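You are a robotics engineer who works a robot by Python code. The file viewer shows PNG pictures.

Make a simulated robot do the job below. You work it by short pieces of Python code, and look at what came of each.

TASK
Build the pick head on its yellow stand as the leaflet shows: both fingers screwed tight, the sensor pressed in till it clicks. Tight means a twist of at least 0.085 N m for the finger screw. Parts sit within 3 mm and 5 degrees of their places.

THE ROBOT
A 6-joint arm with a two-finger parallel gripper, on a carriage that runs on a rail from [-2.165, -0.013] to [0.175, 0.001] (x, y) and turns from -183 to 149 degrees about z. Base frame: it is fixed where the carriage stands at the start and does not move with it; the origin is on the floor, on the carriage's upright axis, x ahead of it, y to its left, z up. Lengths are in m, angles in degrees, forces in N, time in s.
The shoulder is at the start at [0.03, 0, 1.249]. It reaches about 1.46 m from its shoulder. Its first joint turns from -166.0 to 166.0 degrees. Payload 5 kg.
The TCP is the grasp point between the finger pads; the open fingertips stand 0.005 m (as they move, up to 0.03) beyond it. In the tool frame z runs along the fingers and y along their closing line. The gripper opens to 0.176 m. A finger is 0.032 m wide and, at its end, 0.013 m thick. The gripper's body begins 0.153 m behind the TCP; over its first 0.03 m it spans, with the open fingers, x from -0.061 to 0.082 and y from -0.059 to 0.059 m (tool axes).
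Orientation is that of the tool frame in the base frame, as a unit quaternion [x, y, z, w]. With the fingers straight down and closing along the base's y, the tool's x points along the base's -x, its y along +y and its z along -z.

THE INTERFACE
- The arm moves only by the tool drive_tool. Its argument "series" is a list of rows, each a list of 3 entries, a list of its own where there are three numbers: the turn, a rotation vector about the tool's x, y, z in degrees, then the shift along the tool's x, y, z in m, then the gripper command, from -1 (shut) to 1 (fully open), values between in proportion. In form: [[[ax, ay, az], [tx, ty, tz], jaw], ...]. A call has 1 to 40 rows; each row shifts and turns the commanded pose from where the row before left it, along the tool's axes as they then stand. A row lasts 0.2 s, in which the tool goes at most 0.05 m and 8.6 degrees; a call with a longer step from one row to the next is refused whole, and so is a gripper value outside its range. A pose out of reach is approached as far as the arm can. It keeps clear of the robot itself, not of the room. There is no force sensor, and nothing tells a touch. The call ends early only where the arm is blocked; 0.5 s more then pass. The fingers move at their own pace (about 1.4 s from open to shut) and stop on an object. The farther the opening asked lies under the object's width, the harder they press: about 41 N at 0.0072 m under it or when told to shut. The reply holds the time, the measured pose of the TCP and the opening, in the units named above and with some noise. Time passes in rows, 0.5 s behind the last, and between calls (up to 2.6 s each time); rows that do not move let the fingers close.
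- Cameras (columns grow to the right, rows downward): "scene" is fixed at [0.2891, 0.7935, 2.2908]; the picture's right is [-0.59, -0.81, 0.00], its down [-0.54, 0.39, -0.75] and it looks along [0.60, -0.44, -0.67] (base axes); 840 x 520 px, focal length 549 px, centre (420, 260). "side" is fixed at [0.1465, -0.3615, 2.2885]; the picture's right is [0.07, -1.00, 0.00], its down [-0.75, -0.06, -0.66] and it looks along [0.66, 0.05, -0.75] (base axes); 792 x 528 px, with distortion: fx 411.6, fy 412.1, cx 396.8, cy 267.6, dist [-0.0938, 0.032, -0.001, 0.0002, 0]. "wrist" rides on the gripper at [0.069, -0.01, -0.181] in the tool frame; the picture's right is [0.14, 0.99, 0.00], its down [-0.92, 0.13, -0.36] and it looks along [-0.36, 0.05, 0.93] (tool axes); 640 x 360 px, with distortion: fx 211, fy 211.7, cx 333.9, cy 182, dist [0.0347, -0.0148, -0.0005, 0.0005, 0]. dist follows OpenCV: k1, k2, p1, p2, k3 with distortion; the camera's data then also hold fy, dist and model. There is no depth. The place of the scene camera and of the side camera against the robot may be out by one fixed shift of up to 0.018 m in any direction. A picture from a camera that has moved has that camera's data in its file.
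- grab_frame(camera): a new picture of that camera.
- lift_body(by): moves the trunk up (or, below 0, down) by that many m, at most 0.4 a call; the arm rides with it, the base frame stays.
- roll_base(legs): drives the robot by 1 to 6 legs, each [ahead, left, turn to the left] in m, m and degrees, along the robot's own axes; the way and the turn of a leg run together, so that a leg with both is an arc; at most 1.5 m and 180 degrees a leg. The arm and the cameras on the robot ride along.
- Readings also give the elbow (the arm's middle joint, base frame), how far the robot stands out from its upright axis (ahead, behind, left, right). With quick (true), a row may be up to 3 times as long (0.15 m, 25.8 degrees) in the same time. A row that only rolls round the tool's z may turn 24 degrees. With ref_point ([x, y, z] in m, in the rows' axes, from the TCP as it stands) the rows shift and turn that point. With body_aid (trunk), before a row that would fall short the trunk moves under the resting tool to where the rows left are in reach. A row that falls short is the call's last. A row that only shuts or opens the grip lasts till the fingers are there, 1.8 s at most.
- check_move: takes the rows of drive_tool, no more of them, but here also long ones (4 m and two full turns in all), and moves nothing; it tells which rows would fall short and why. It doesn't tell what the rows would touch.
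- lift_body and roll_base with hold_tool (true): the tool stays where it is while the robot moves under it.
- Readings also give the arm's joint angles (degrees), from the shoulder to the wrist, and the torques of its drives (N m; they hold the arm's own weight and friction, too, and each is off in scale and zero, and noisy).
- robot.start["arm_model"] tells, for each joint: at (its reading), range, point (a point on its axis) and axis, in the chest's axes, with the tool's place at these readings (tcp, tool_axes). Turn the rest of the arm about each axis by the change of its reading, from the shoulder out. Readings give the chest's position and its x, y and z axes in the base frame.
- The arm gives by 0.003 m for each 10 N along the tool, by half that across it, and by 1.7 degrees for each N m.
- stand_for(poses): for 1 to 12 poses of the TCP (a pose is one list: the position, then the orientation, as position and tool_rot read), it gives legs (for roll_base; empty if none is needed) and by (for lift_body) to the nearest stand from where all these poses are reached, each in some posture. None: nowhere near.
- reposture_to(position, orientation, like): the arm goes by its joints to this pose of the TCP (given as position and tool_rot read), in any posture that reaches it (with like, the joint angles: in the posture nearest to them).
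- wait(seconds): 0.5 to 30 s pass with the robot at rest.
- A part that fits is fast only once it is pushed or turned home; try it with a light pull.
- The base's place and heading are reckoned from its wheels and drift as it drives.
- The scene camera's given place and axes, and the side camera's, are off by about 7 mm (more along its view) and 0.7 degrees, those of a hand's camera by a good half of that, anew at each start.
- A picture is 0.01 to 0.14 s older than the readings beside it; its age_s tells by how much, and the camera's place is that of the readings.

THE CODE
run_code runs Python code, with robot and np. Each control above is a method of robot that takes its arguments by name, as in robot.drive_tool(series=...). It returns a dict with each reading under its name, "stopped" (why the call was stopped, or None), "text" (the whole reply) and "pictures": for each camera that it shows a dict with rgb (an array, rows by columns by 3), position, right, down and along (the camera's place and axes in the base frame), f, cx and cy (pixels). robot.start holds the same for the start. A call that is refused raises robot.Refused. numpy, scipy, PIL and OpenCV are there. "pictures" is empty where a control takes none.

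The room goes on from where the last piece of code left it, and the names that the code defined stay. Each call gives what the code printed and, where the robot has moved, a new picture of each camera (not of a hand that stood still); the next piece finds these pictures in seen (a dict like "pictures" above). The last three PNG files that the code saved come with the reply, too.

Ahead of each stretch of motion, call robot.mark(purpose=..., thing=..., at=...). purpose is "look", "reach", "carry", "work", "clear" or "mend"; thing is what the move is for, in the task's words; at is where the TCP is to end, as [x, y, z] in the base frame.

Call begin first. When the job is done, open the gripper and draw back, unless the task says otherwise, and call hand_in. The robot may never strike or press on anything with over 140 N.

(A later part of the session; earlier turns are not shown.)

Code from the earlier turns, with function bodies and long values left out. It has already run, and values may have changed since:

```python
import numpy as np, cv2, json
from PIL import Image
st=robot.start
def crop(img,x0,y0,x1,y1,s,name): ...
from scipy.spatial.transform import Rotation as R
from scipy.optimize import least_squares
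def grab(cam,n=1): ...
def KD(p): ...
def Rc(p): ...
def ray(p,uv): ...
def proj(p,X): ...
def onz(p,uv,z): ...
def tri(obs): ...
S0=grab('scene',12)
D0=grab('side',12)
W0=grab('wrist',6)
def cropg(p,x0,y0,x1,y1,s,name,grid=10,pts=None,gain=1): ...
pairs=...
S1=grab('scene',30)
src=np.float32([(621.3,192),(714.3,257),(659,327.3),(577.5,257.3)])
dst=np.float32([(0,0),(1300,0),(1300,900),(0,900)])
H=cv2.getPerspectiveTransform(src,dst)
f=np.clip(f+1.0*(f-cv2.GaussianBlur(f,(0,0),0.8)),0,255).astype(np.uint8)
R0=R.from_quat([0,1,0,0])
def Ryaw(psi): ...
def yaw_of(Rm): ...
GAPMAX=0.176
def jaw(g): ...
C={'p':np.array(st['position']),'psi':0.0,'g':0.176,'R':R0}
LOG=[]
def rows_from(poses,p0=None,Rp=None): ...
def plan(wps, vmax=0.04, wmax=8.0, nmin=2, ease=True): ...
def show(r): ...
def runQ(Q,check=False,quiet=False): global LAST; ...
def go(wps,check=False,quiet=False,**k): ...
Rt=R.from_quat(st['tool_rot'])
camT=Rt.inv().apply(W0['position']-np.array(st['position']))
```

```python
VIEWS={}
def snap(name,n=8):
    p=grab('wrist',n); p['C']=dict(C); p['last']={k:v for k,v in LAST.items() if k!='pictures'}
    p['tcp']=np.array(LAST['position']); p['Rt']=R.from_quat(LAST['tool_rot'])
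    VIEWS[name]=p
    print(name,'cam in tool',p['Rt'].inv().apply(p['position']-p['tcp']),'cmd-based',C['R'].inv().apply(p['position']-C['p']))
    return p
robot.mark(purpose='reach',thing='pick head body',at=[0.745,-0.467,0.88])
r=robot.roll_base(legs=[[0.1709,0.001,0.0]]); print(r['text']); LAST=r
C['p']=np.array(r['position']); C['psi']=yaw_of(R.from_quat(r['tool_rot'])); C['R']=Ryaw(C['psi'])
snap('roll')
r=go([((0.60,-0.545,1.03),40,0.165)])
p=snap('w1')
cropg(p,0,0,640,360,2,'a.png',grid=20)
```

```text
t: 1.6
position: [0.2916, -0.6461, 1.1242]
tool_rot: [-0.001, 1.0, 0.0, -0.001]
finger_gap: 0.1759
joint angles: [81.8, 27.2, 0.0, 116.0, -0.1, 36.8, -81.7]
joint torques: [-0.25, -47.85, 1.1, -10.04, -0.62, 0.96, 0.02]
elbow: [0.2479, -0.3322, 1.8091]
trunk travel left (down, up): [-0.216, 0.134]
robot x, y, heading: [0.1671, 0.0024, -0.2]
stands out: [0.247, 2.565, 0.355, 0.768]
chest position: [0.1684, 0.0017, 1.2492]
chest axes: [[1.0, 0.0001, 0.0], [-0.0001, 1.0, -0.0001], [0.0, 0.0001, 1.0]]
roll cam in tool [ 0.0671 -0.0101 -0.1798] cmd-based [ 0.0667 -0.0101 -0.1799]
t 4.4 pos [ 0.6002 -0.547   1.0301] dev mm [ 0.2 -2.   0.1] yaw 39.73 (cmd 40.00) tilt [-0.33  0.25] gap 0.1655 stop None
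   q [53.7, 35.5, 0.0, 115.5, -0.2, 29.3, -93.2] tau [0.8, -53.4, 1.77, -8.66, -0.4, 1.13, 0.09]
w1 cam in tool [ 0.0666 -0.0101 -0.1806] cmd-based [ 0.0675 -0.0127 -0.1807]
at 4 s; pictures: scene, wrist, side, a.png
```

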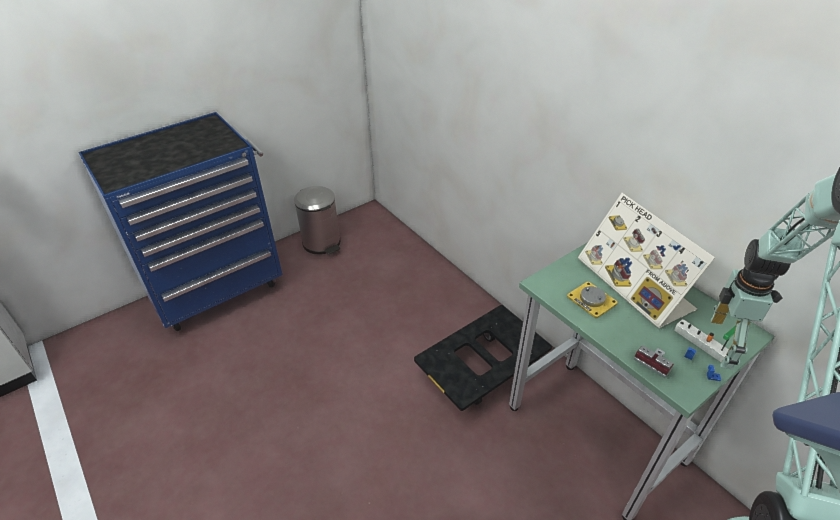

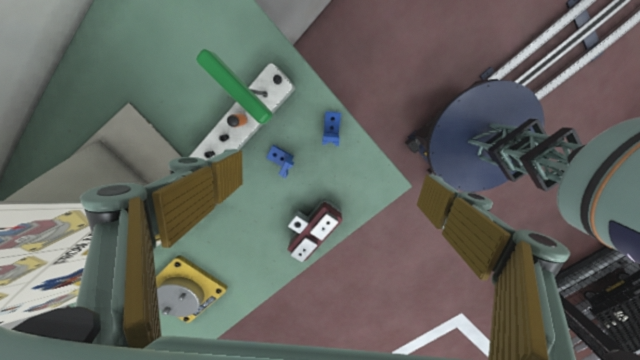

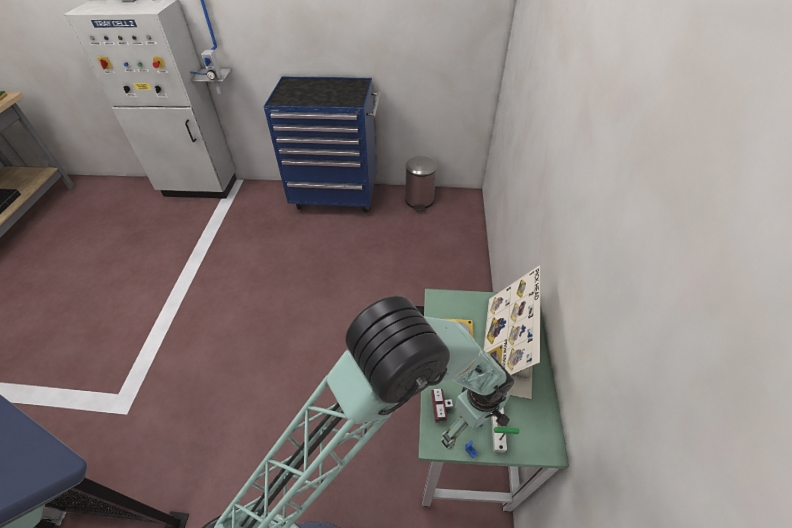

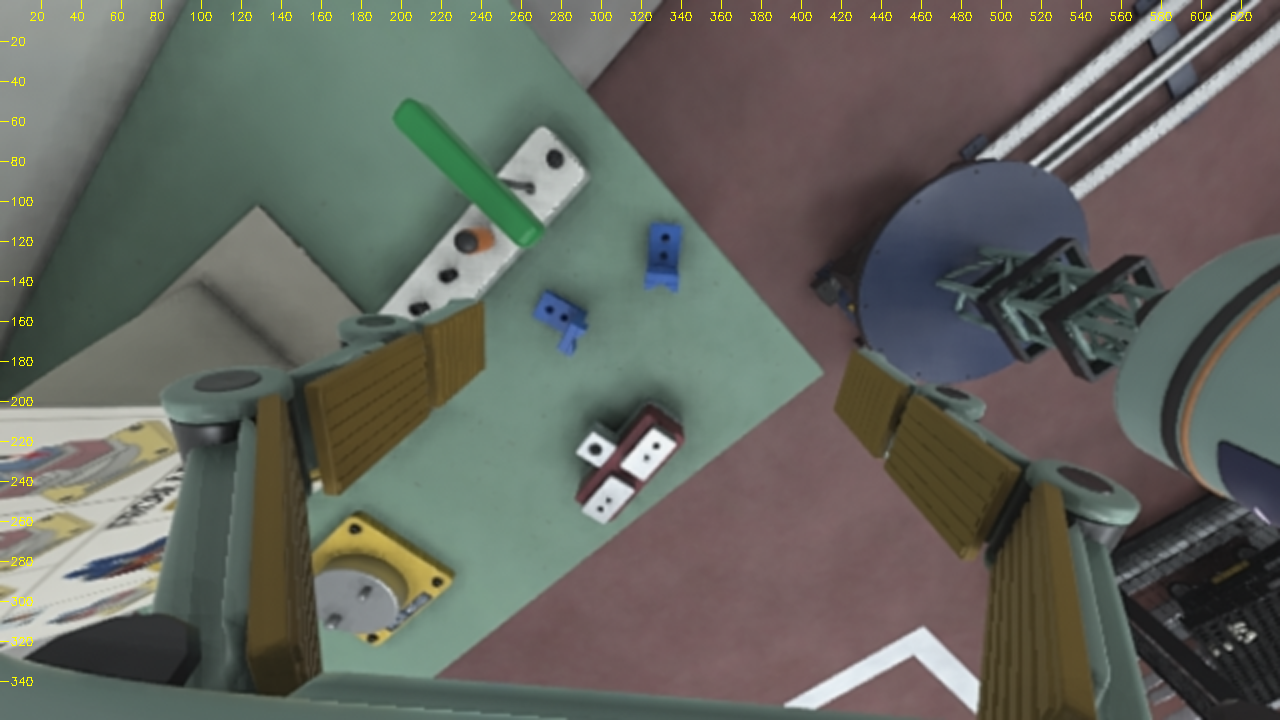

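```python
for i in range(4):
    q=robot.grab_frame(camera='wrist')['pictures']['wrist']; print(q['position'],q['right'],q['along'],q['age_s'])
print(repr(q['position'].tolist()), q['right'].tolist())
print(LAST['pictures']['wrist']['position'], seen['wrist']['position'])
for n,p in VIEWS.items(): print(n, p['Rt'].inv().as_matrix()@Rc(p))
p=VIEWS['w1']
cropg(p,190,40,350,190,7,'a.png'); cropg(p,270,190,360,270,12,'b.png'); cropg(p,145,245,240,330,11,'c.png')
```

```text
[ 0.5565 -0.5981  1.2107] [-0.7405  0.6721  0.0064] [ 0.2391  0.2722 -0.9321] 0.042
[ 0.5565 -0.5981  1.2107] [-0.7405  0.6721  0.0064] [ 0.2391  0.2722 -0.9321] 0.042
[ 0.5565 -0.5981  1.2107] [-0.7405  0.6721  0.0064] [ 0.2391  0.2722 -0.9321] 0.042
[ 0.5565 -0.5981  1.2107] [-0.7405  0.6721  0.0064] [ 0.2391  0.2722 -0.9321] 0.042
[0.5565, -0.5981, 1.2107] [-0.7405, 0.6721, 0.0064]
Traceback (most recent call last):
  File "code9", line 5, in <module>
    print(LAST['pictures']['wrist']['position'], seen['wrist']['position'])
          ~~~~~~~~~~~~~~~~^^^^^^^^^
KeyError: 'wrist'
at 4 s; pictures: none, as the robot has not moved
```

```python
print(seen['wrist']['position'])
for n,p in VIEWS.items(): print(n, p['Rt'].inv().as_matrix()@Rc(p))
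p=VIEWS['w1']
cropg(p,190,40,350,190,7,'a.png'); cropg(p,270,190,360,270,12,'b.png'); cropg(p,145,245,240,330,11,'c.png')
```

```text
[ 0.5565 -0.5981  1.2107]
roll [[ 0.136  -0.9228 -0.3604]
 [ 0.9907  0.1267  0.0494]
 [ 0.     -0.3637  0.9315]]
w1 [[ 0.1399 -0.9226 -0.3595]
 [ 0.9902  0.1306  0.05  ]
 [ 0.0008 -0.363   0.9318]]
at 4 s; pictures: a.png, b.png, c.png
```

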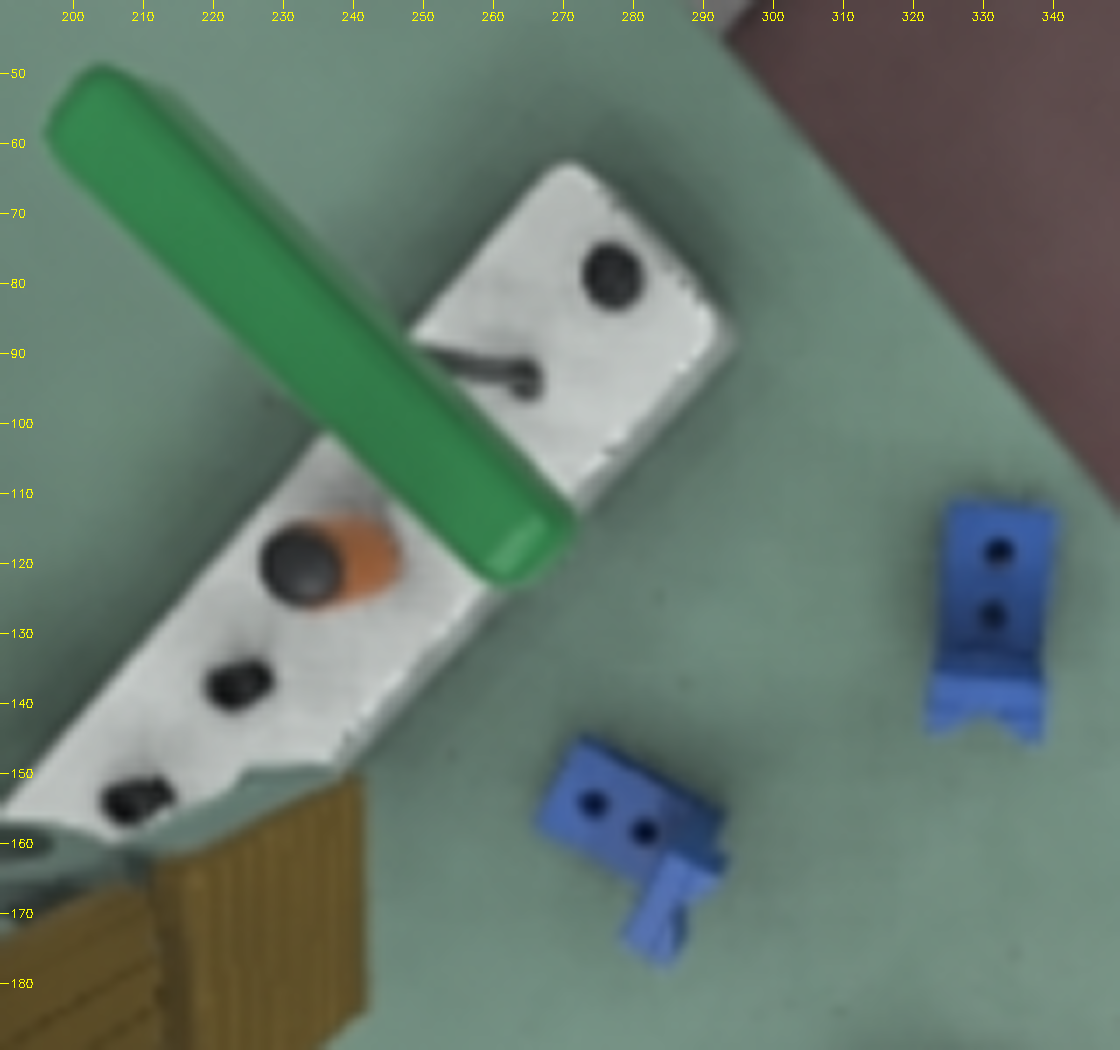

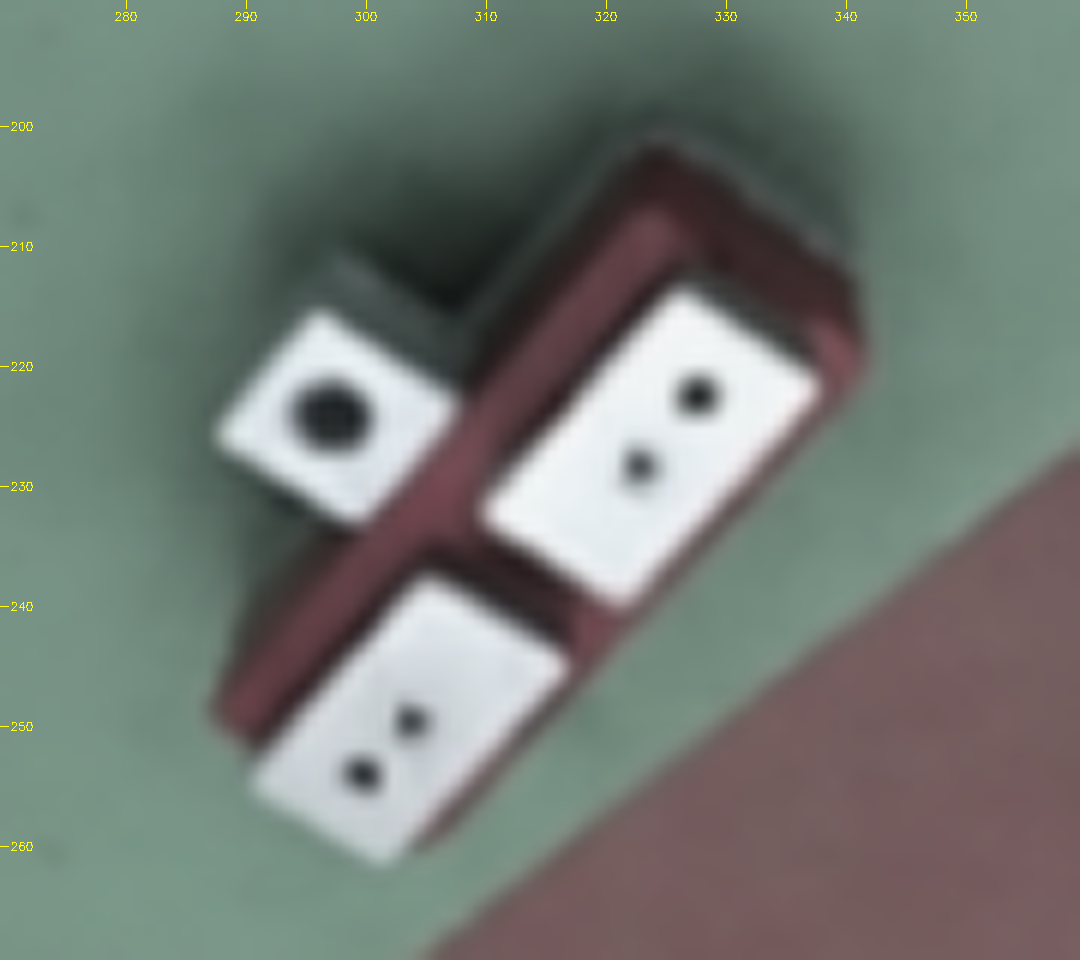

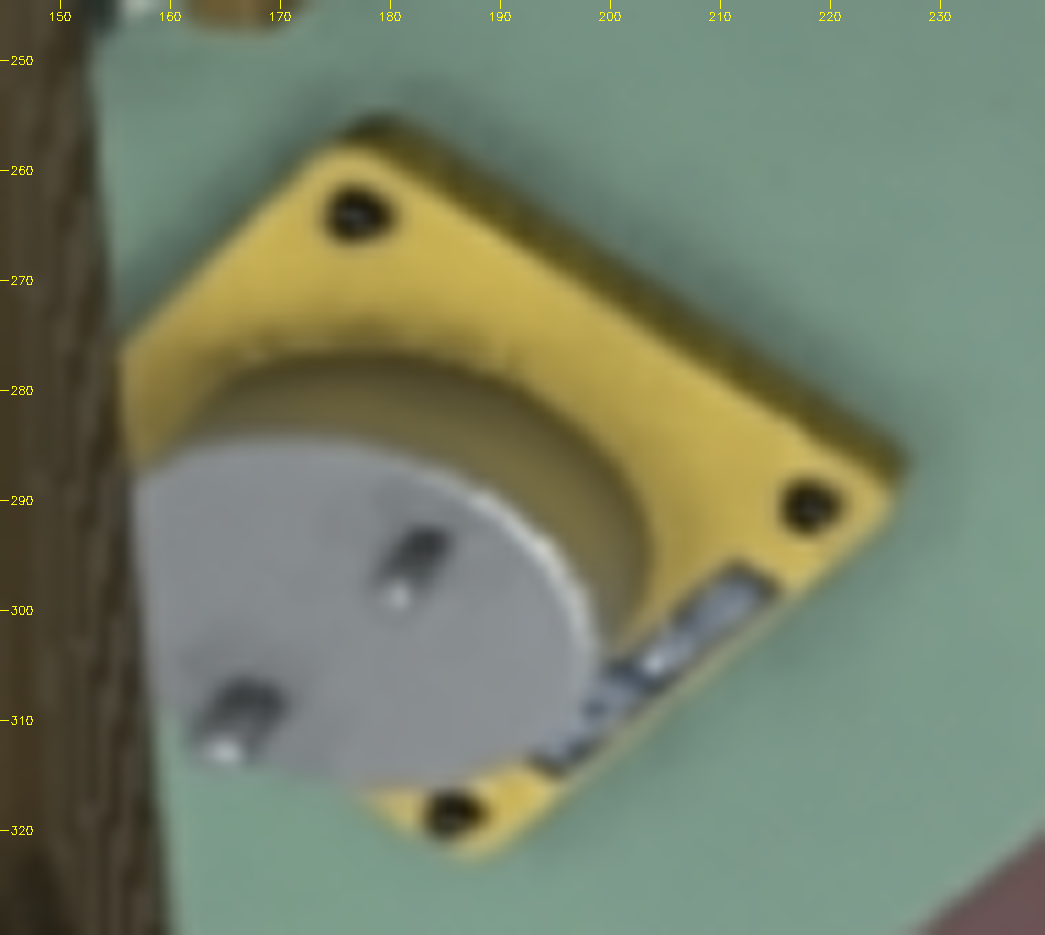

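```python
r=go([((0.742,-0.465,0.975),98.4,0.150)])
p=snap('w2')
cropg(p,0,0,640,360,2,'a.png',grid=20)
```

```text
t 7.4 pos [ 0.7421 -0.4673  0.975 ] dev mm [ 0.1 -2.3  0. ] yaw 98.44 (cmd 98.40) tilt [-0.22 -0.26] gap 0.1502 stop None
   q [40.6, 41.4, 0.0, 111.7, -0.5, 26.9, -138.7] tau [0.1, -58.52, 1.73, -7.25, -0.39, 0.98, -0.11]
w2 cam in tool [ 0.0682 -0.011  -0.1803] cmd-based [ 0.0697 -0.0116 -0.1805]
at 7 s; pictures: scene, wrist, side, a.png
```

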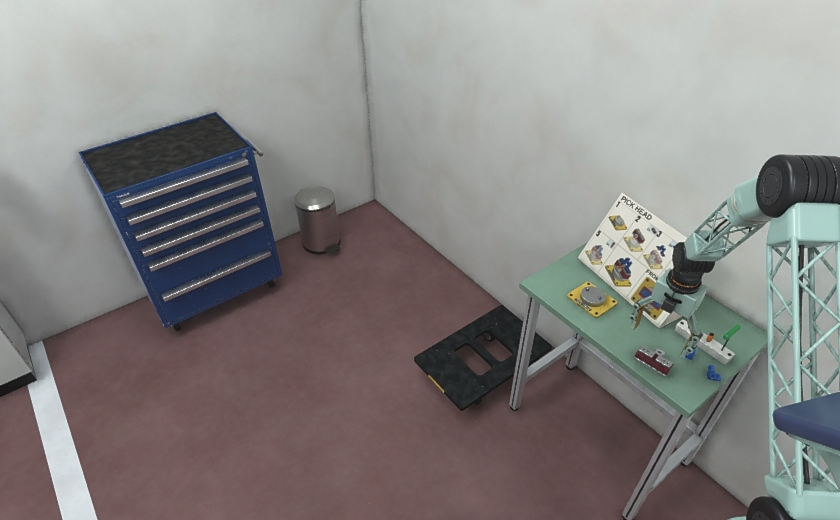

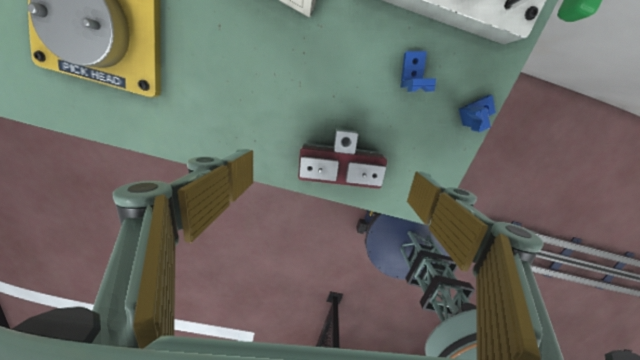

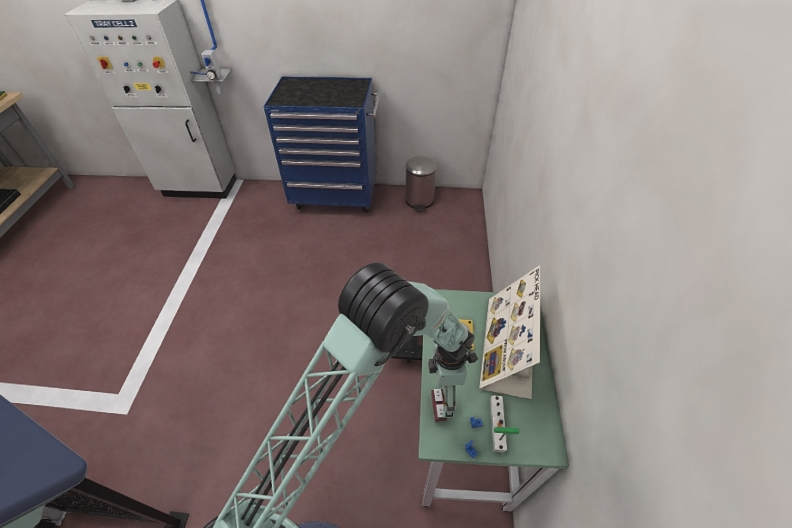

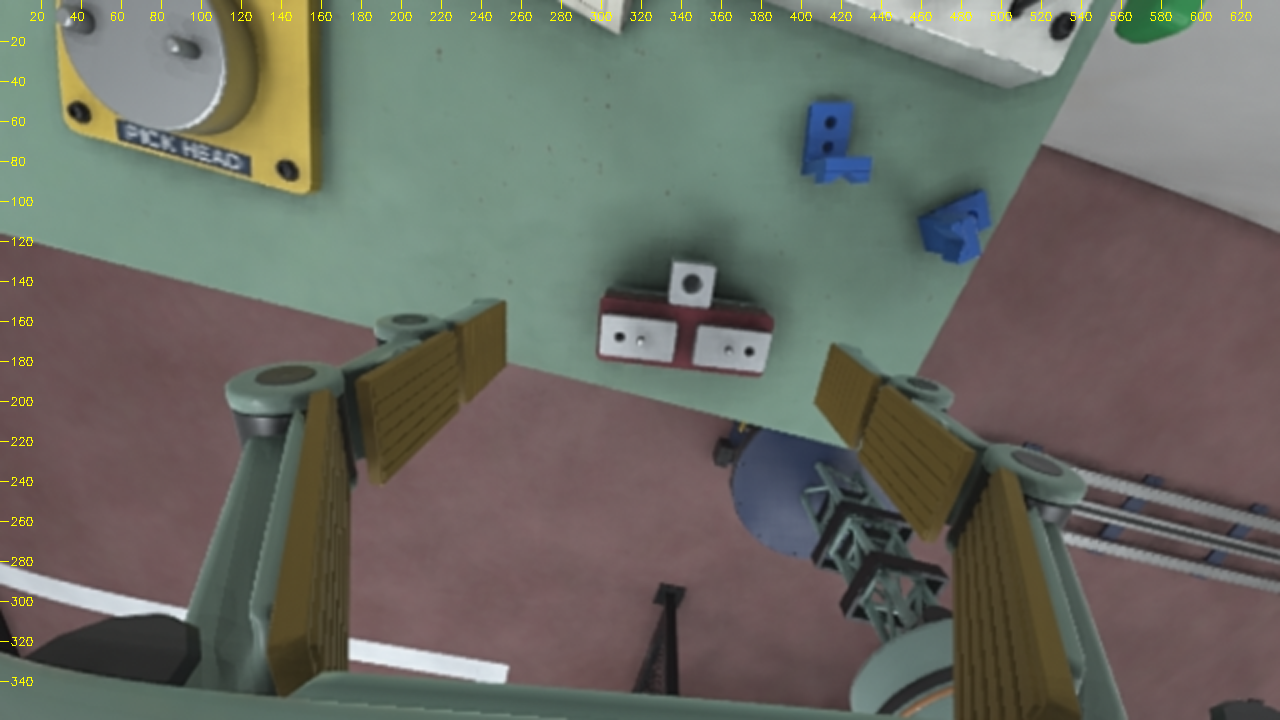

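```python
p=VIEWS['w2']
cropg(p,290,120,395,195,11,'a.png'); cropg(p,390,0,550,140,7,'b.png'); cropg(p,20,0,170,105,8,'c.png')
```

```text
at 7 s; pictures: a.png, b.png, c.png
```

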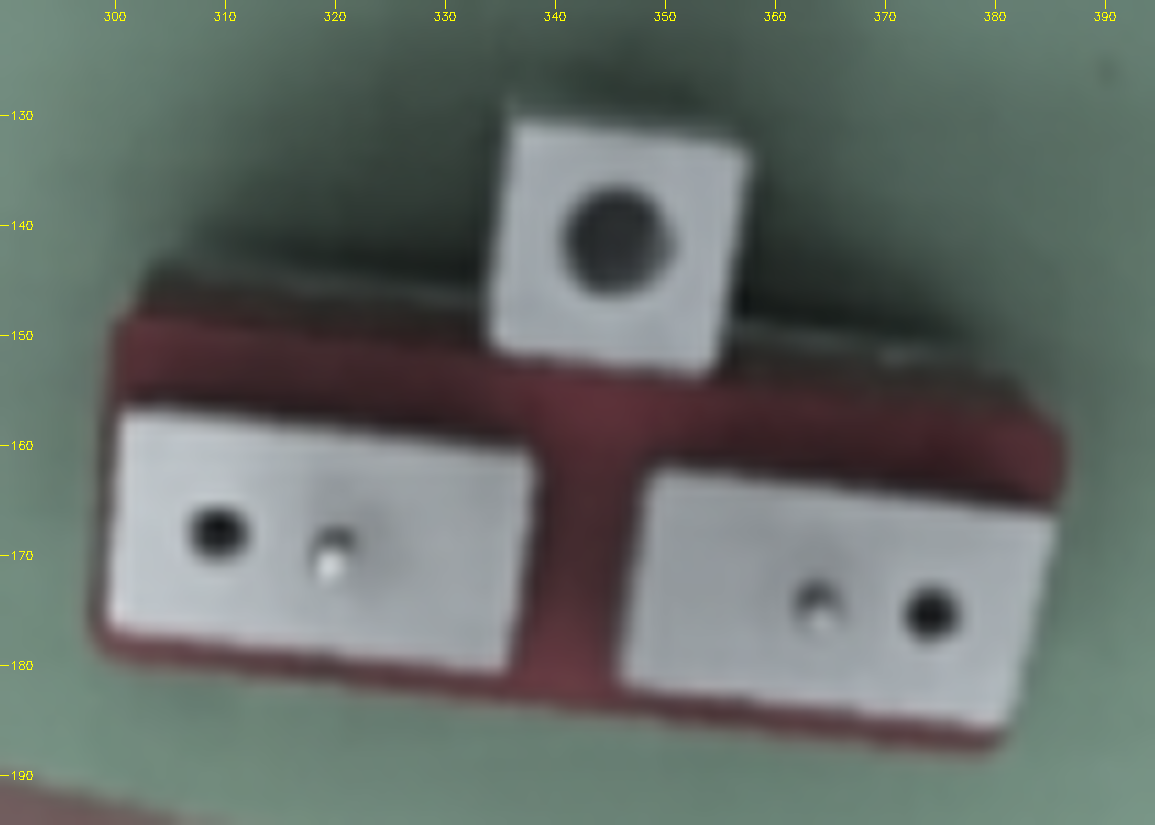

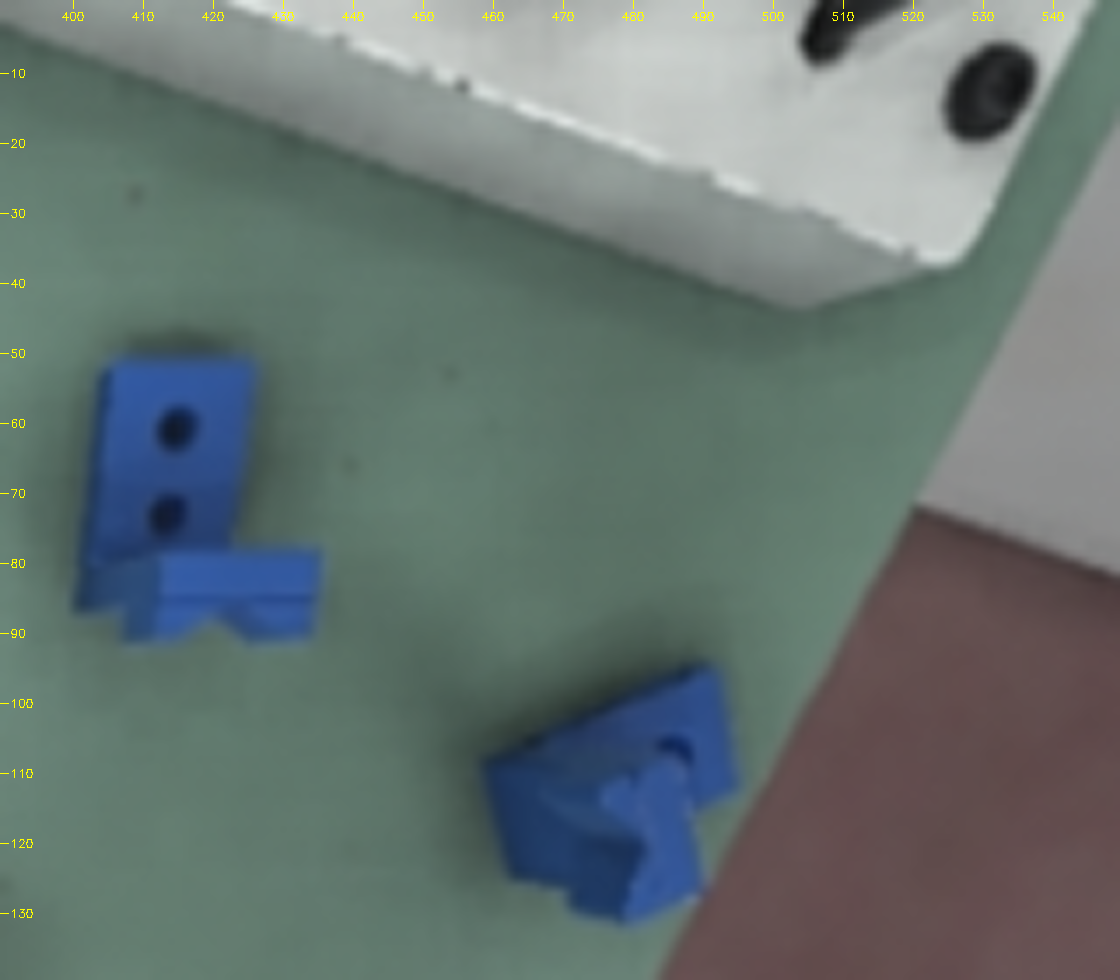

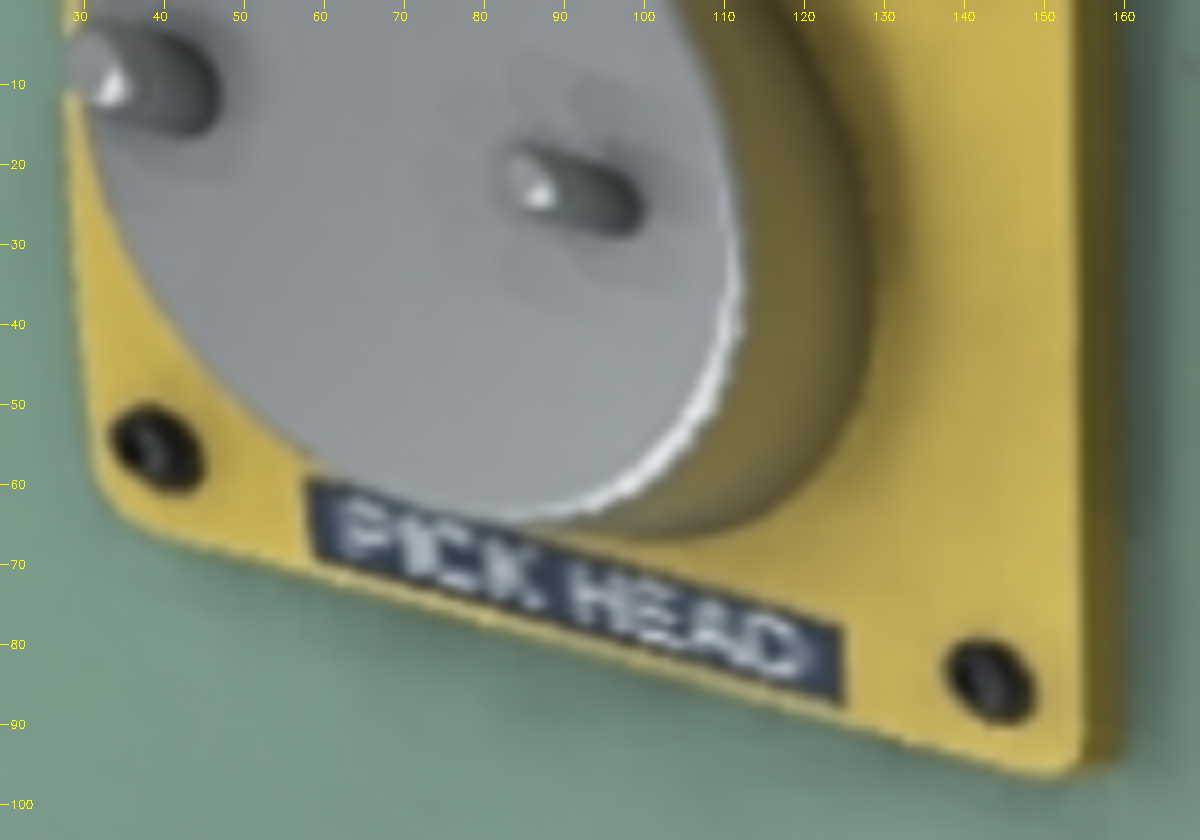

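```python
def blob(p,uv,rad=5,dark=True,frac=0.5,it=3):
    img=p['f32'].mean(2) if 'f32' in p else p['rgb'].mean(2)
    s=8; u,v=uv
    for k in range(it):
        n=int(rad*s); g=np.arange(-n,n+1)/s
        X,Y=np.meshgrid(u+g,v+g)
        a=cv2.remap(img.astype(np.float32),X.astype(np.float32),Y.astype(np.float32),cv2.INTER_CUBIC,borderMode=cv2.BORDER_REPLICATE)
        if not dark: a=-a
        rr=np.hypot(X-u,Y-v)
        ring=np.median(a[(rr>rad*.85)&(rr<=rad)]); lo=np.percentile(a[rr<rad*.6],8)
        th=lo+frac*(ring-lo)
        m=((a<th)&(rr<=rad)).astype(np.uint8)
        nl,lab=cv2.connectedComponents(m)
        best=max(range(1,nl),key=lambda l:((lab==l)&(rr<rad*.6)).sum())
        m=lab==best
        cs,_=cv2.findContours(m.astype(np.uint8),cv2.RETR_EXTERNAL,cv2.CHAIN_APPROX_NONE); mm=np.zeros(m.shape,np.uint8); cv2.drawContours(mm,cs,-1,1,-1); m=mm>0
        u,v=X[m].mean(),Y[m].mean()
    return np.array([u,v])
VIEWS['S']=S1; VIEWS['D']=D0; VIEWS['w0']=W0
OBS={}
def add(view,name,uv,rad=None,sig=0.25,**k):
    uv=np.array(uv,float)
    if rad: 
        u2=blob(VIEWS[view],uv,rad,**k)
        if np.linalg.norm(u2-uv)>1.5: print('moved',view,name,uv,u2)
        uv=u2
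    OBS[(view,name)]=(uv,sig)
for n,uv,rad in [('rack_n',(277,79),7),('bB',(297.2,224),5.5),('bh4',(327.6,222.4),4),('bh1',(299.7,254),3.2),('A_o',(274.4,154.4),3.6),('A_i',(281.7,158.2),3.3),('B_o',(332.3,118.2),4),('B_i',(331.5,127.3),3.5),('st_BR',(177,264),5),('st_FR',(218.2,290.6),4.5),('st_FL',(185.7,318.5),3.6)]: add('w1',n,uv,rad)
for n,uv,rad in [('rack_n',(531,12.6),9),('bB',(345.6,141.5),8),('bh4',(374.2,175.4),5),('bh1',(309.4,168),5),('A_o',(414.9,60.8),5.5),('A_i',(413.6,73),5),('st_FR',(143.3,84.7),8.5),('st_FL',(39.3,55.6),8)]: add('w2',n,uv,rad)
for n,a,b in [('rack_f',(681.5,322.5),(496.5,397.6)),('rack_n',(729,354),(500.6,446.5)),('bB',(659,351.3),(448.5,402.4)),('bh4',(667.5,362.3),(440.6,413.2)),('bh1',(643.5,348.5),(437.4,391.3)),('st_FL',(570.7,294.4),(445.9,320.3)),('st_BL',(588.2,283.3),(469.3,321.6)),('st_BR',(613.4,301),(470.6,346.4)),('st_FR',(596,313),(446,345))]:
    add('S',n,a,2.5 if n[:2]!='bh' else None,0.3); add('D',n,b,2.5,0.3)
for n,uv,rad in [('rack_n',(303,310.5),3),('bh4',(370.3,346.5),None),('A_o',(323.7,326.6),None),('A_i',(327.8,326),None),('B_o',(336.2,300.5),None)]: add('w0',n,uv,rad,0.4)
add('D','A_o',(478.5,422),None,.4); add('D','B_o',(473.2,452.8),None,.4)
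for n,a,b in [('bc1',(296,215),(357.7,132.5)),('bc2',(287.3,225.7),(336,130.3)),('j4a',(326.3,213),(385.6,166.4)),('j4b',(338.2,221.5),(381,185.8)),('j4c',(321.3,240.3),(345.8,182)),('j4d',(309.3,232.4),(348.6,161.8)),('j1a',(305,237.2),(338.4,160.6)),('j1b',(317.2,244.8),(335.6,180.8)),('j1c',(301.6,262),(299.2,176.8)),('j1d',(290,255),(300.5,156.6))]:
    add('w1',n,a,None,.5); add('w2',n,b,None,.5)
def cpose(p,x):  # corrected copy: x = shift(3), rot(3, rad) in the camera's axes
    q=dict(p); M=Rc(p); q['position']=np.array(p['position'])+M@x[:3]; M2=M@R.from_rotvec(x[3:6]).as_matrix()
    q['right'],q['down'],q['along']=M2.T; return q
CAL={'hand':np.zeros(6)}; PTS={}
def BA(vs_pos=0.0002,vs_rot=0.02,extra=None,verbose=True):
    cnt={}
    for (v,n) in OBS: cnt.setdefault(n,[]).append(v)
    names=[n for n in cnt if len(cnt[n])>1]; views=sorted({v for (v,n) in OBS if n in names})
    X0=[PTS[n] if n in PTS else tri([(VIEWS[v],OBS[(v,n)][0]) for v in cnt[n]])[0] for n in names]
    x0=np.r_[CAL['hand'],np.concatenate([CAL.get(v,np.zeros(6)) for v in views]),np.ravel(X0)]
    byv={v:[(names.index(n),)+OBS[(v,n)] for n in names if (v,n) in OBS] for v in views}
    def f(x,det=False):
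        res=[x[:3]/np.array([.004,.004,.006]),x[3:6]/np.radians(.4)]; P=x[6+6*len(views):].reshape(-1,3); D={}
        for i,v in enumerate(views):
            xv=x[6+6*i:12+6*i]
            if v in 'SD': q=cpose(VIEWS[v],xv); res+=[xv[:3]/.015,xv[3:]/np.radians(.7)]
            else:
                q=cpose(cpose(VIEWS[v],xv),x[:6]); k=10 if v=='w0' else 1
                res+=[xv[:3]/vs_pos/k,xv[3:]/np.radians(vs_rot)/k]
            idx=[o[0] for o in byv[v]]; e=proj(q,P[idx])-np.array([o[1] for o in byv[v]])
            res.append((e/np.array([o[2] for o in byv[v]])[:,None]).ravel()); D[v]=(idx,e)
        if extra: res.append(extra(x[:6],dict(zip(names,P))))
        return D if det else np.concatenate(res)
    s=least_squares(f,x0,x_scale=1e-3,loss='soft_l1',f_scale=2)
    x=s.x; cov=np.linalg.inv(s.jac.T@s.jac); sd=np.sqrt(np.diag(cov))
    CAL['hand']=x[:6]
    for i,v in enumerate(views): CAL[v]=x[6+6*i:12+6*i]
    P=x[6+6*len(views):].reshape(-1,3); PTS.update(zip(names,P))
    print('cost %.1f'%s.cost,'hand mm',np.round(x[:3]*1e3,2),'+-',np.round(sd[:3]*1e3,2),'deg',np.round(np.degrees(x[3:6]),2),'+-',np.round(np.degrees(sd[3:6]),2))
    D=f(x,True)
    for v in views:
        idx,e=D[v]; print(v,'rms %.2f'%np.sqrt((e**2).mean()),np.round(CAL[v][:3]*1e3,2),np.round(np.degrees(CAL[v][3:]),3),[(names[i],np.round(k,1).tolist()) for i,k in zip(idx,e) if np.abs(k).max()>0.8])
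    if verbose:
        for i,n in enumerate(names): print(n,P[i],np.round(sd[6+6*len(views)+3*i:][:3]*1e3,1))
def cam(v):
    p=VIEWS[v]
    if v in 'SD': return cpose(p,CAL[v])
    return cpose(cpose(p,CAL.get(v,np.zeros(6))),CAL['hand'])
BA()
```

```text
cost 5.4 hand mm [-1.81  1.43  1.66] +- [1.41 2.5  4.9 ] deg [0.02 0.52 0.2 ] +- [0.1  0.18 0.25]
D rms 0.06 [-4.05  1.74 -0.26] [-0.227 -0.32  -0.234] []
S rms 0.08 [ -4.37   3.9  -10.2 ] [0.345 0.404 0.63 ] []
w0 rms 0.10 [ 0.05  0.46 -0.36] [-0.072 -0.004 -0.068] []
w1 rms 0.08 [-0.01 -0.02  0.04] [ 0.001 -0.001  0.004] []
w2 rms 0.06 [ 0.    0.02 -0.03] [-0.     0.002 -0.003] []
rack_n [ 0.5947 -0.6636  0.8945] [1.4 1.8 5.8]
bB [ 0.735  -0.4901  0.8976] [1.1 1.1 5.8]
bh4 [ 0.6896 -0.4624  0.9095] [0.8 0.8 5.7]
bh1 [ 0.7684 -0.4492  0.9093] [1.2 1.  5.8]
A_o [ 0.6823 -0.5977  0.8713] [1.2 1.5 5.8]
A_i [ 0.6784 -0.5854  0.8715] [1.2 1.4 5.8]
B_o [ 0.5752 -0.576   0.8709] [1.1 1.3 5.9]
st_BR [ 0.981  -0.5778  0.8748] [2.8 2.2 6.2]
st_FR [ 0.9803 -0.4821  0.8747] [2.5 1.9 6.1]
st_FL [ 1.0957 -0.4809  0.8747] [3.5 2.4 6.2]
rack_f [ 0.7662 -0.6615  0.8946] [2.  2.5 6.4]
st_BL [ 1.0961 -0.5763  0.8752] [3.8 3.1 6.9]
bc1 [ 0.7239 -0.5042  0.8971] [1.1 1.2 6. ]
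bc2 [ 0.7496 -0.4995  0.8972] [1.3 1.2 6. ]
j4a [ 0.6797 -0.4764  0.9075] [0.9 1.  5.9]
j4b [ 0.676  -0.4512  0.9077] [0.9 1.  5.9]
j4c [ 0.7207 -0.4445  0.91  ] [1.  1.1 5.9]
j4d [ 0.7251 -0.4696  0.909 ] [1.1 1.1 5.9]
j1a [ 0.7373 -0.4675  0.9087] [1.1 1.2 6. ]
j1b [ 0.7331 -0.4418  0.9083] [1.1 1.2 6. ]
j1c [ 0.7778 -0.4349  0.9098] [1.4 1.3 6. ]
j1d [ 0.782  -0.4597  0.9094] [1.4 1.3 6. ]
at 7 s; pictures: none, as the robot has not moved
```

```python
def multi(items,name,s=12,gain=1.0):
    tiles=[]
    for p,x0,y0,w,h,*rest in items:
        cropg(p,x0,y0,x0+w,y0+h,s,'/tmp/t.png',grid=5 if s>=10 else 10,gain=gain,pts=rest[0] if rest else None); tiles.append(np.array(Image.open('/tmp/t.png')))
    H=max(t.shape[0] for t in tiles)
    Image.fromarray(np.hstack([np.pad(t,((0,H-t.shape[0]),(0,4),(0,0))) for t in tiles])).save(name)
multi([(VIEWS['w0'],205,142,40,55),(VIEWS['w0'],415,168,40,55)],'a.png',13,1.5)
multi([(VIEWS['w1'],212,142,40,55),(VIEWS['w1'],408,166,40,55)],'b.png',13,1.5)
multi([(VIEWS['w2'],222,140,40,55),(VIEWS['w2'],398,164,40,55)],'c.png',13,1.5)
```

```text
at 7 s; pictures: b.png, t.png, c.png
```

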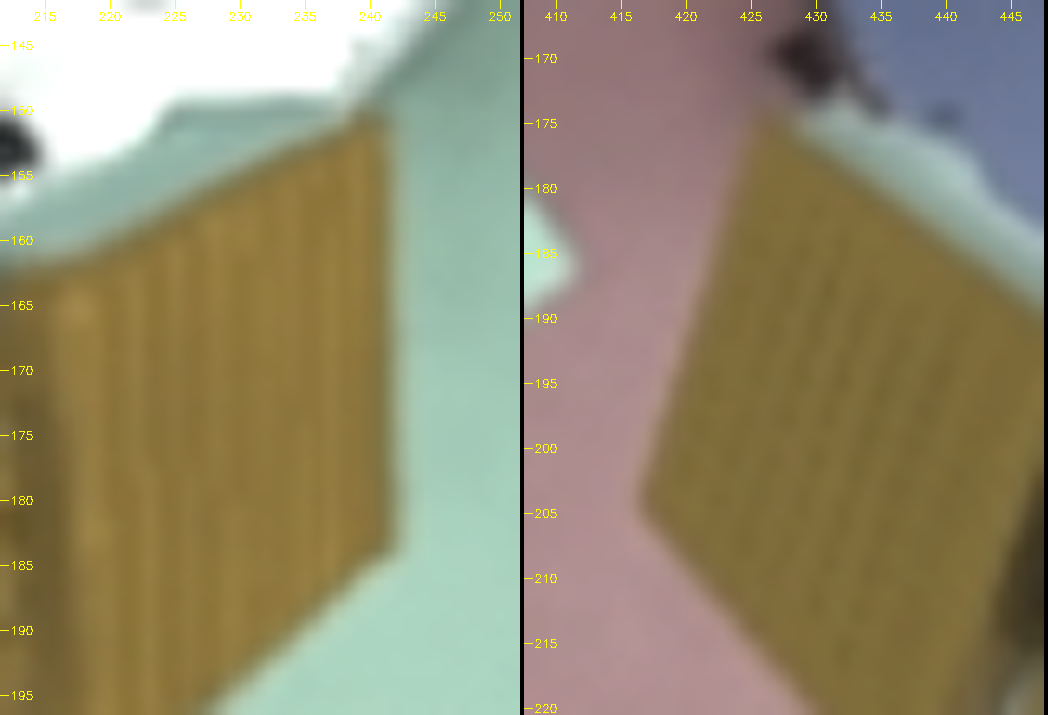

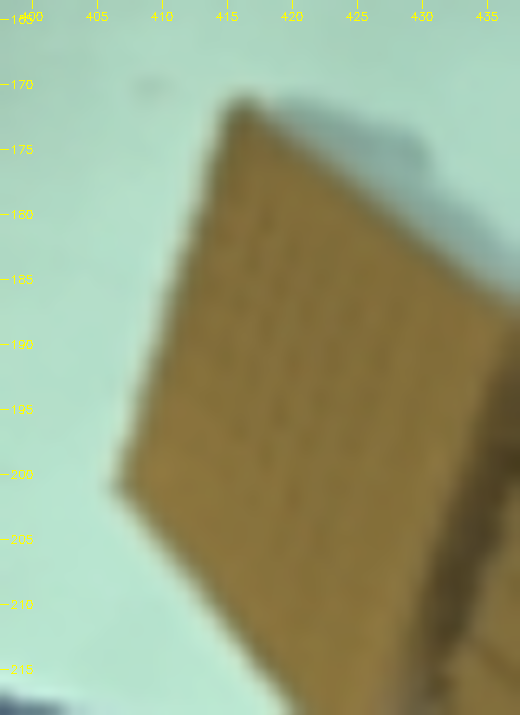

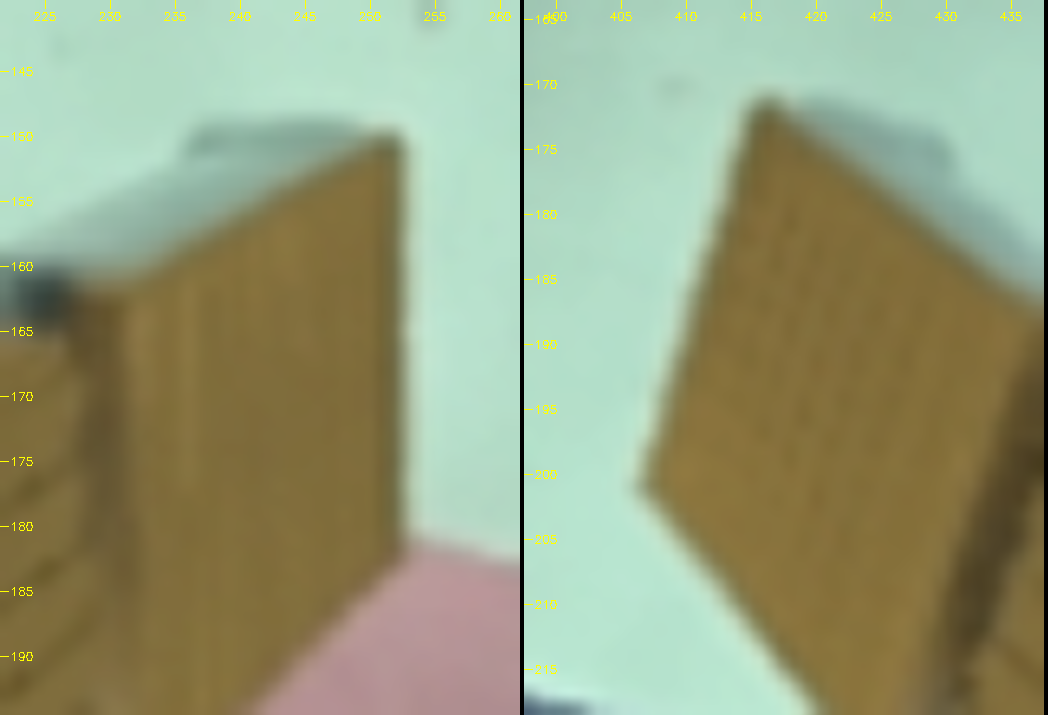

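```python
def cropa(p,x0,y0,x1,y1,s,grid=10,pts=None,gain=1,lines=None):
    img=p['rgb'] if isinstance(p,dict) else p
    x0,y0,x1,y1=[int(round(v)) for v in (x0,y0,x1,y1)]
    x0=max(x0,0);y0=max(y0,0)
    a=img[y0:y1,x0:x1]
    if gain!=1: a=np.clip(a.astype(float)*gain,0,255).astype(np.uint8)
    a=cv2.resize(a,None,fx=s,fy=s,interpolation=cv2.INTER_CUBIC).copy()
    T=lambda uv:(np.reshape(uv,(-1,2))-[x0,y0]+.5)*s-.5
    if grid:
        for x in range((x0//grid+1)*grid,x1,grid):
            X=int((x-x0+.5)*s); cv2.line(a,(X,0),(X,8),(255,255,0),1); cv2.putText(a,str(x),(X-12,20),0,.38,(255,255,0),1)
        for y in range((y0//grid+1)*grid,y1,grid):
            Y=int((y-y0+.5)*s); cv2.line(a,(0,Y),(8,Y),(255,255,0),1); cv2.putText(a,str(y),(10,Y+4),0,.38,(255,255,0),1)
    if pts is not None:
        for u,v in T(pts): cv2.drawMarker(a,(int(round(u)),int(round(v))),(255,0,255),cv2.MARKER_CROSS,9,1)
    if lines is not None:
        for l in lines: cv2.polylines(a,[np.int32(T(l)*16)],False,(255,60,0),1,cv2.LINE_AA,4)
    return a
def save(name,*tiles):
    H=max(t.shape[0] for t in tiles)
    Image.fromarray(np.hstack([np.pad(t,((0,H-t.shape[0]),(0,4),(0,0))) for t in tiles])).save(name)
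VIEWS['w0']['Rt']=R.from_quat(st['tool_rot']); VIEWS['w0']['tcp']=np.array(st['position']); VIEWS['w0']['last']=st
def mount():
    ts=[];rs=[]
    for n,p in VIEWS.items():
        if 'Rt' in p:
            ts.append(p['Rt'].inv().apply(p['position']-p['tcp'])); rs.append(p['Rt'].inv().as_matrix()@Rc(p))
    Rm=R.from_matrix(np.array(rs)); m=Rm.mean()
    print('mount',np.mean(ts,0),np.std(ts,0),np.round((Rm*m.inv()).as_rotvec(degrees=True).std(0),2))
    return np.mean(ts,0),m.as_matrix()
MT,MR=mount()
def toolcam():
    q=dict(VIEWS['w2']); q['position']=MT; q['right'],q['down'],q['along']=MR.T
    return cpose(q,CAL['hand'])
TC=toolcam(); print(TC['position'])
TIPS={0.1759:[(233,150.3),(234.6,184.6),(433.4,176),(423,207)],0.1655:[(241.4,149.6),(242.3,183.8),(425.6,173.4),(416,204.6)],0.1502:[(252.6,149),(252.8,182.3),(415.2,170.6),(406.2,201)]}
def tipfit(g,uv,TC):
    def f(x):
        P=np.array([[x[0]+x[3],x[1]-g/2,x[2]],[x[0]-x[3],x[1]-g/2,x[2]],[x[0]+x[3],x[1]+g/2,x[2]],[x[0]-x[3],x[1]+g/2,x[2]]])
        return (proj(TC,P)-uv).ravel()
    s=least_squares(f,[0,0,0,.016],x_scale=1e-3); print(g,np.round(s.x*1e3,2),np.round(s.fun,1))
for g,uv in TIPS.items(): tipfit(g,np.array(uv),TC)
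```

```text
mount [ 0.0673 -0.0101 -0.1805] [0.0006 0.0006 0.0005] [0.05 0.02 0.09]
[ 0.0651 -0.0116 -0.1794]
0.1759 [-1.96 -0.88 -1.13 15.75] [ 0.2 -0.4 -0.2 -0.4 -0.1  0.4  0.   0.4]
0.1655 [-1.96 -0.91  3.19 16.04] [ 0.1 -0.3 -0.1 -0.3  0.1  0.4 -0.1  0.3]
0.1502 [-1.8  -0.99  8.74 16.01] [ 0.1 -0.  -0.1 -0.2 -0.   0.  -0.   0.2]
at 7 s; pictures: none, as the robot has not moved
```

```python
def est(p=None):
    if p is None: p=robot.grab_frame(camera='wrist')['pictures']['wrist']
    Rt=R.from_matrix(Rc(p)@MR.T); return np.array(p['position'])-Rt.apply(MT),Rt
def where(tag=''):
    p,Rt=est(); z=Rt.apply([0,0,1])
    print(tag,'est',p,'dev mm',np.round((p-C['p'])*1e3,2),'yaw %.2f (cmd %.2f)'%(yaw_of(Rt),C['psi']),'tilt',np.round(np.degrees(z[:2]),2)); return p,Rt
def sync():
    p,Rt=est(); y=yaw_of(Rt); y+=360*round((C['psi']-y)/360)
    C.update(p=p,R=Rt,psi=y)
for n in ['roll','w1','w2']:
    p,Rt=est(VIEWS[n]); print(n,p,(p-VIEWS[n]['C']['p'])*1e3,yaw_of(Rt),np.degrees(Rt.apply([0,0,1])[:2]))
def tipc(h,P):
    q=dict(VIEWS['w2']); q['position']=MT; q['right'],q['down'],q['along']=MR.T; q=cpose(q,h)
    res=[]
    for g,uv in TIPS.items():
        uv=np.array(uv); d=ray(q,uv); o=q['position']
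        # z from the opening, then the centre
        t=d/d[:,2:3]; dz=g/(t[2:,1].mean()-t[:2,1].mean()); c=o+t.mean(0)*dz
        res+=[c[0]/.0008,c[1]/.0008]
    return np.r_[res,(o[2]+.1794)/.0002]
BA(extra=tipc); TC=toolcam(); print(TC['position'])
for g,uv in TIPS.items(): tipfit(g,np.array(uv),TC)
bc=(PTS['bh4']+PTS['bh1'])/2; d=PTS['bh1']-PTS['bh4']; byaw=np.degrees(np.arctan2(d[1],d[0])); print(bc,byaw,np.linalg.norm(d))
c2=cam('w2'); c1=cam('w1')
print('table corner',onz(c1,(411.5,186),0.8635), 'red corners',onz(c2,[(299.8,148),(387,157.5),(380.5,188.8),(297.3,179.3)],bc[2]-.008))
```

```text
roll [ 0.2918 -0.6462  1.1235] [ 0.2452 -0.0671 -0.6676] -0.01054370513375376 [-0.1     0.0161]
w1 [ 0.6006 -0.5466  1.0302] [ 0.6439 -1.6322  0.1693] 39.82863780751549 [-0.3311  0.2023]
w2 [ 0.7432 -0.468   0.9748] [ 1.2039 -3.0107 -0.1537] 98.5138112631523 [-0.1764 -0.2328]
cost 7.3 hand mm [-0.12 -0.01  1.13] +- [0.8  0.52 0.27] deg [0.01 0.3  0.54] +- [0.09 0.14 0.2 ]
D rms 0.06 [-6.31  3.28 -3.99] [-0.122 -0.096  0.054] []
S rms 0.09 [ -7.96   1.89 -12.79] [0.418 0.548 0.912] []
w0 rms 0.10 [ 0.9   0.09 -0.3 ] [-0.043  0.099 -0.107] []
w1 rms 0.09 [-0.09 -0.05  0.03] [ 0.003 -0.006  0.005] []
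w2 rms 0.07 [ 0.02  0.09 -0.01] [-0.004  0.003 -0.003] []
rack_n [ 0.5926 -0.6645  0.8937] [0.9 0.7 0.9]
bB [ 0.7343 -0.4915  0.8969] [0.5 0.5 1.1]
bh4 [ 0.689  -0.4634  0.9087] [0.5 0.5 0.9]
bh1 [ 0.7681 -0.4507  0.9086] [0.6 0.6 1.1]
A_o [ 0.6808 -0.599   0.8705] [0.8 0.6 1. ]
A_i [ 0.6769 -0.5867  0.8706] [0.7 0.5 1. ]
B_o [ 0.5736 -0.5765  0.8702] [0.7 0.6 1.7]
st_BR [ 0.9807 -0.5811  0.8741] [2.1 1.2 2.2]
st_FR [ 0.9805 -0.4852  0.874 ] [1.7 1.1 2. ]
st_FL [ 1.0965 -0.4848  0.874 ] [2.6 1.5 2.3]
rack_f [ 0.7647 -0.6636  0.8937] [1.6 1.7 2.6]
st_BL [ 1.0962 -0.5803  0.8746] [3.  2.3 3.5]
bc1 [ 0.7231 -0.5055  0.8964] [0.7 0.7 1.8]
bc2 [ 0.7489 -0.501   0.8966] [0.8 0.7 1.8]
j4a [ 0.679  -0.4774  0.9068] [0.7 0.7 1.6]
j4b [ 0.6754 -0.4521  0.907 ] [0.6 0.8 1.6]
j4c [ 0.7203 -0.4456  0.9093] [0.7 0.9 1.7]
j4d [ 0.7246 -0.4709  0.9083] [0.7 0.8 1.7]
j1a [ 0.7368 -0.4689  0.908 ] [0.7 0.8 1.8]
j1b [ 0.7328 -0.4431  0.9076] [0.7 0.9 1.8]
j1c [ 0.7776 -0.4365  0.9091] [0.8 1.  1.9]
j1d [ 0.7817 -0.4614  0.9087] [0.8 0.9 1.9]
[ 0.0668 -0.0102 -0.1794]
0.1759 [-0.32 -0.29 -1.06 15.75] [ 0.   0.2 -0.1  0.2 -0.1 -0.3  0.2 -0.1]
0.1655 [-0.33 -0.31  3.26 16.05] [-0.1  0.2  0.   0.2  0.  -0.3  0.  -0.2]
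0.1502 [-0.17 -0.37  8.81 16.02] [-0.1  0.5 -0.   0.3 -0.1 -0.5  0.2 -0.2]
[ 0.7285 -0.457   0.9087] 9.136802404993139 0.0801412723608528
table corner [ 0.5486 -0.3962  0.8635] red corners [[ 0.7854 -0.4694  0.9007]
 [ 0.6794 -0.4873  0.9007]
 [ 0.6723 -0.4459  0.9007]
 [ 0.7797 -0.4292  0.9007]]
at 7 s; pictures: none, as the robot has not moved
```

```python
sync()
robot.mark(purpose='reach',thing='pick head body',at=[0.7285,-0.457,0.894])
r=go([((0.7285,-0.457,0.94),99.1,0.14),((0.7285,-0.457,0.894),99.1,0.132)],vmax=0.025)
p=snap('w3'); where()
cropg(p,0,0,640,360,2,'a.png',grid=20)
```

```text
t 9.1 pos [ 0.728  -0.4564  0.8929] dev mm [-0.5  0.6 -1.1] yaw 98.92 (cmd 99.10) tilt [0.14 0.34] gap 0.1321 stop None
   q [41.0, 47.2, 0.0, 114.2, 1.2, 18.8, -141.1] tau [0.33, -60.62, 2.39, -3.2, -0.53, 0.9, -0.22]
w3 cam in tool [ 0.067  -0.0116 -0.1808] cmd-based [ 0.0674 -0.0104 -0.1794]
 est [ 0.729  -0.4556  0.8935] dev mm [ 0.46  1.36 -0.55] yaw 99.05 (cmd 99.10) tilt [0.03 0.45]
at 9 s; pictures: scene, wrist, side, a.png
```

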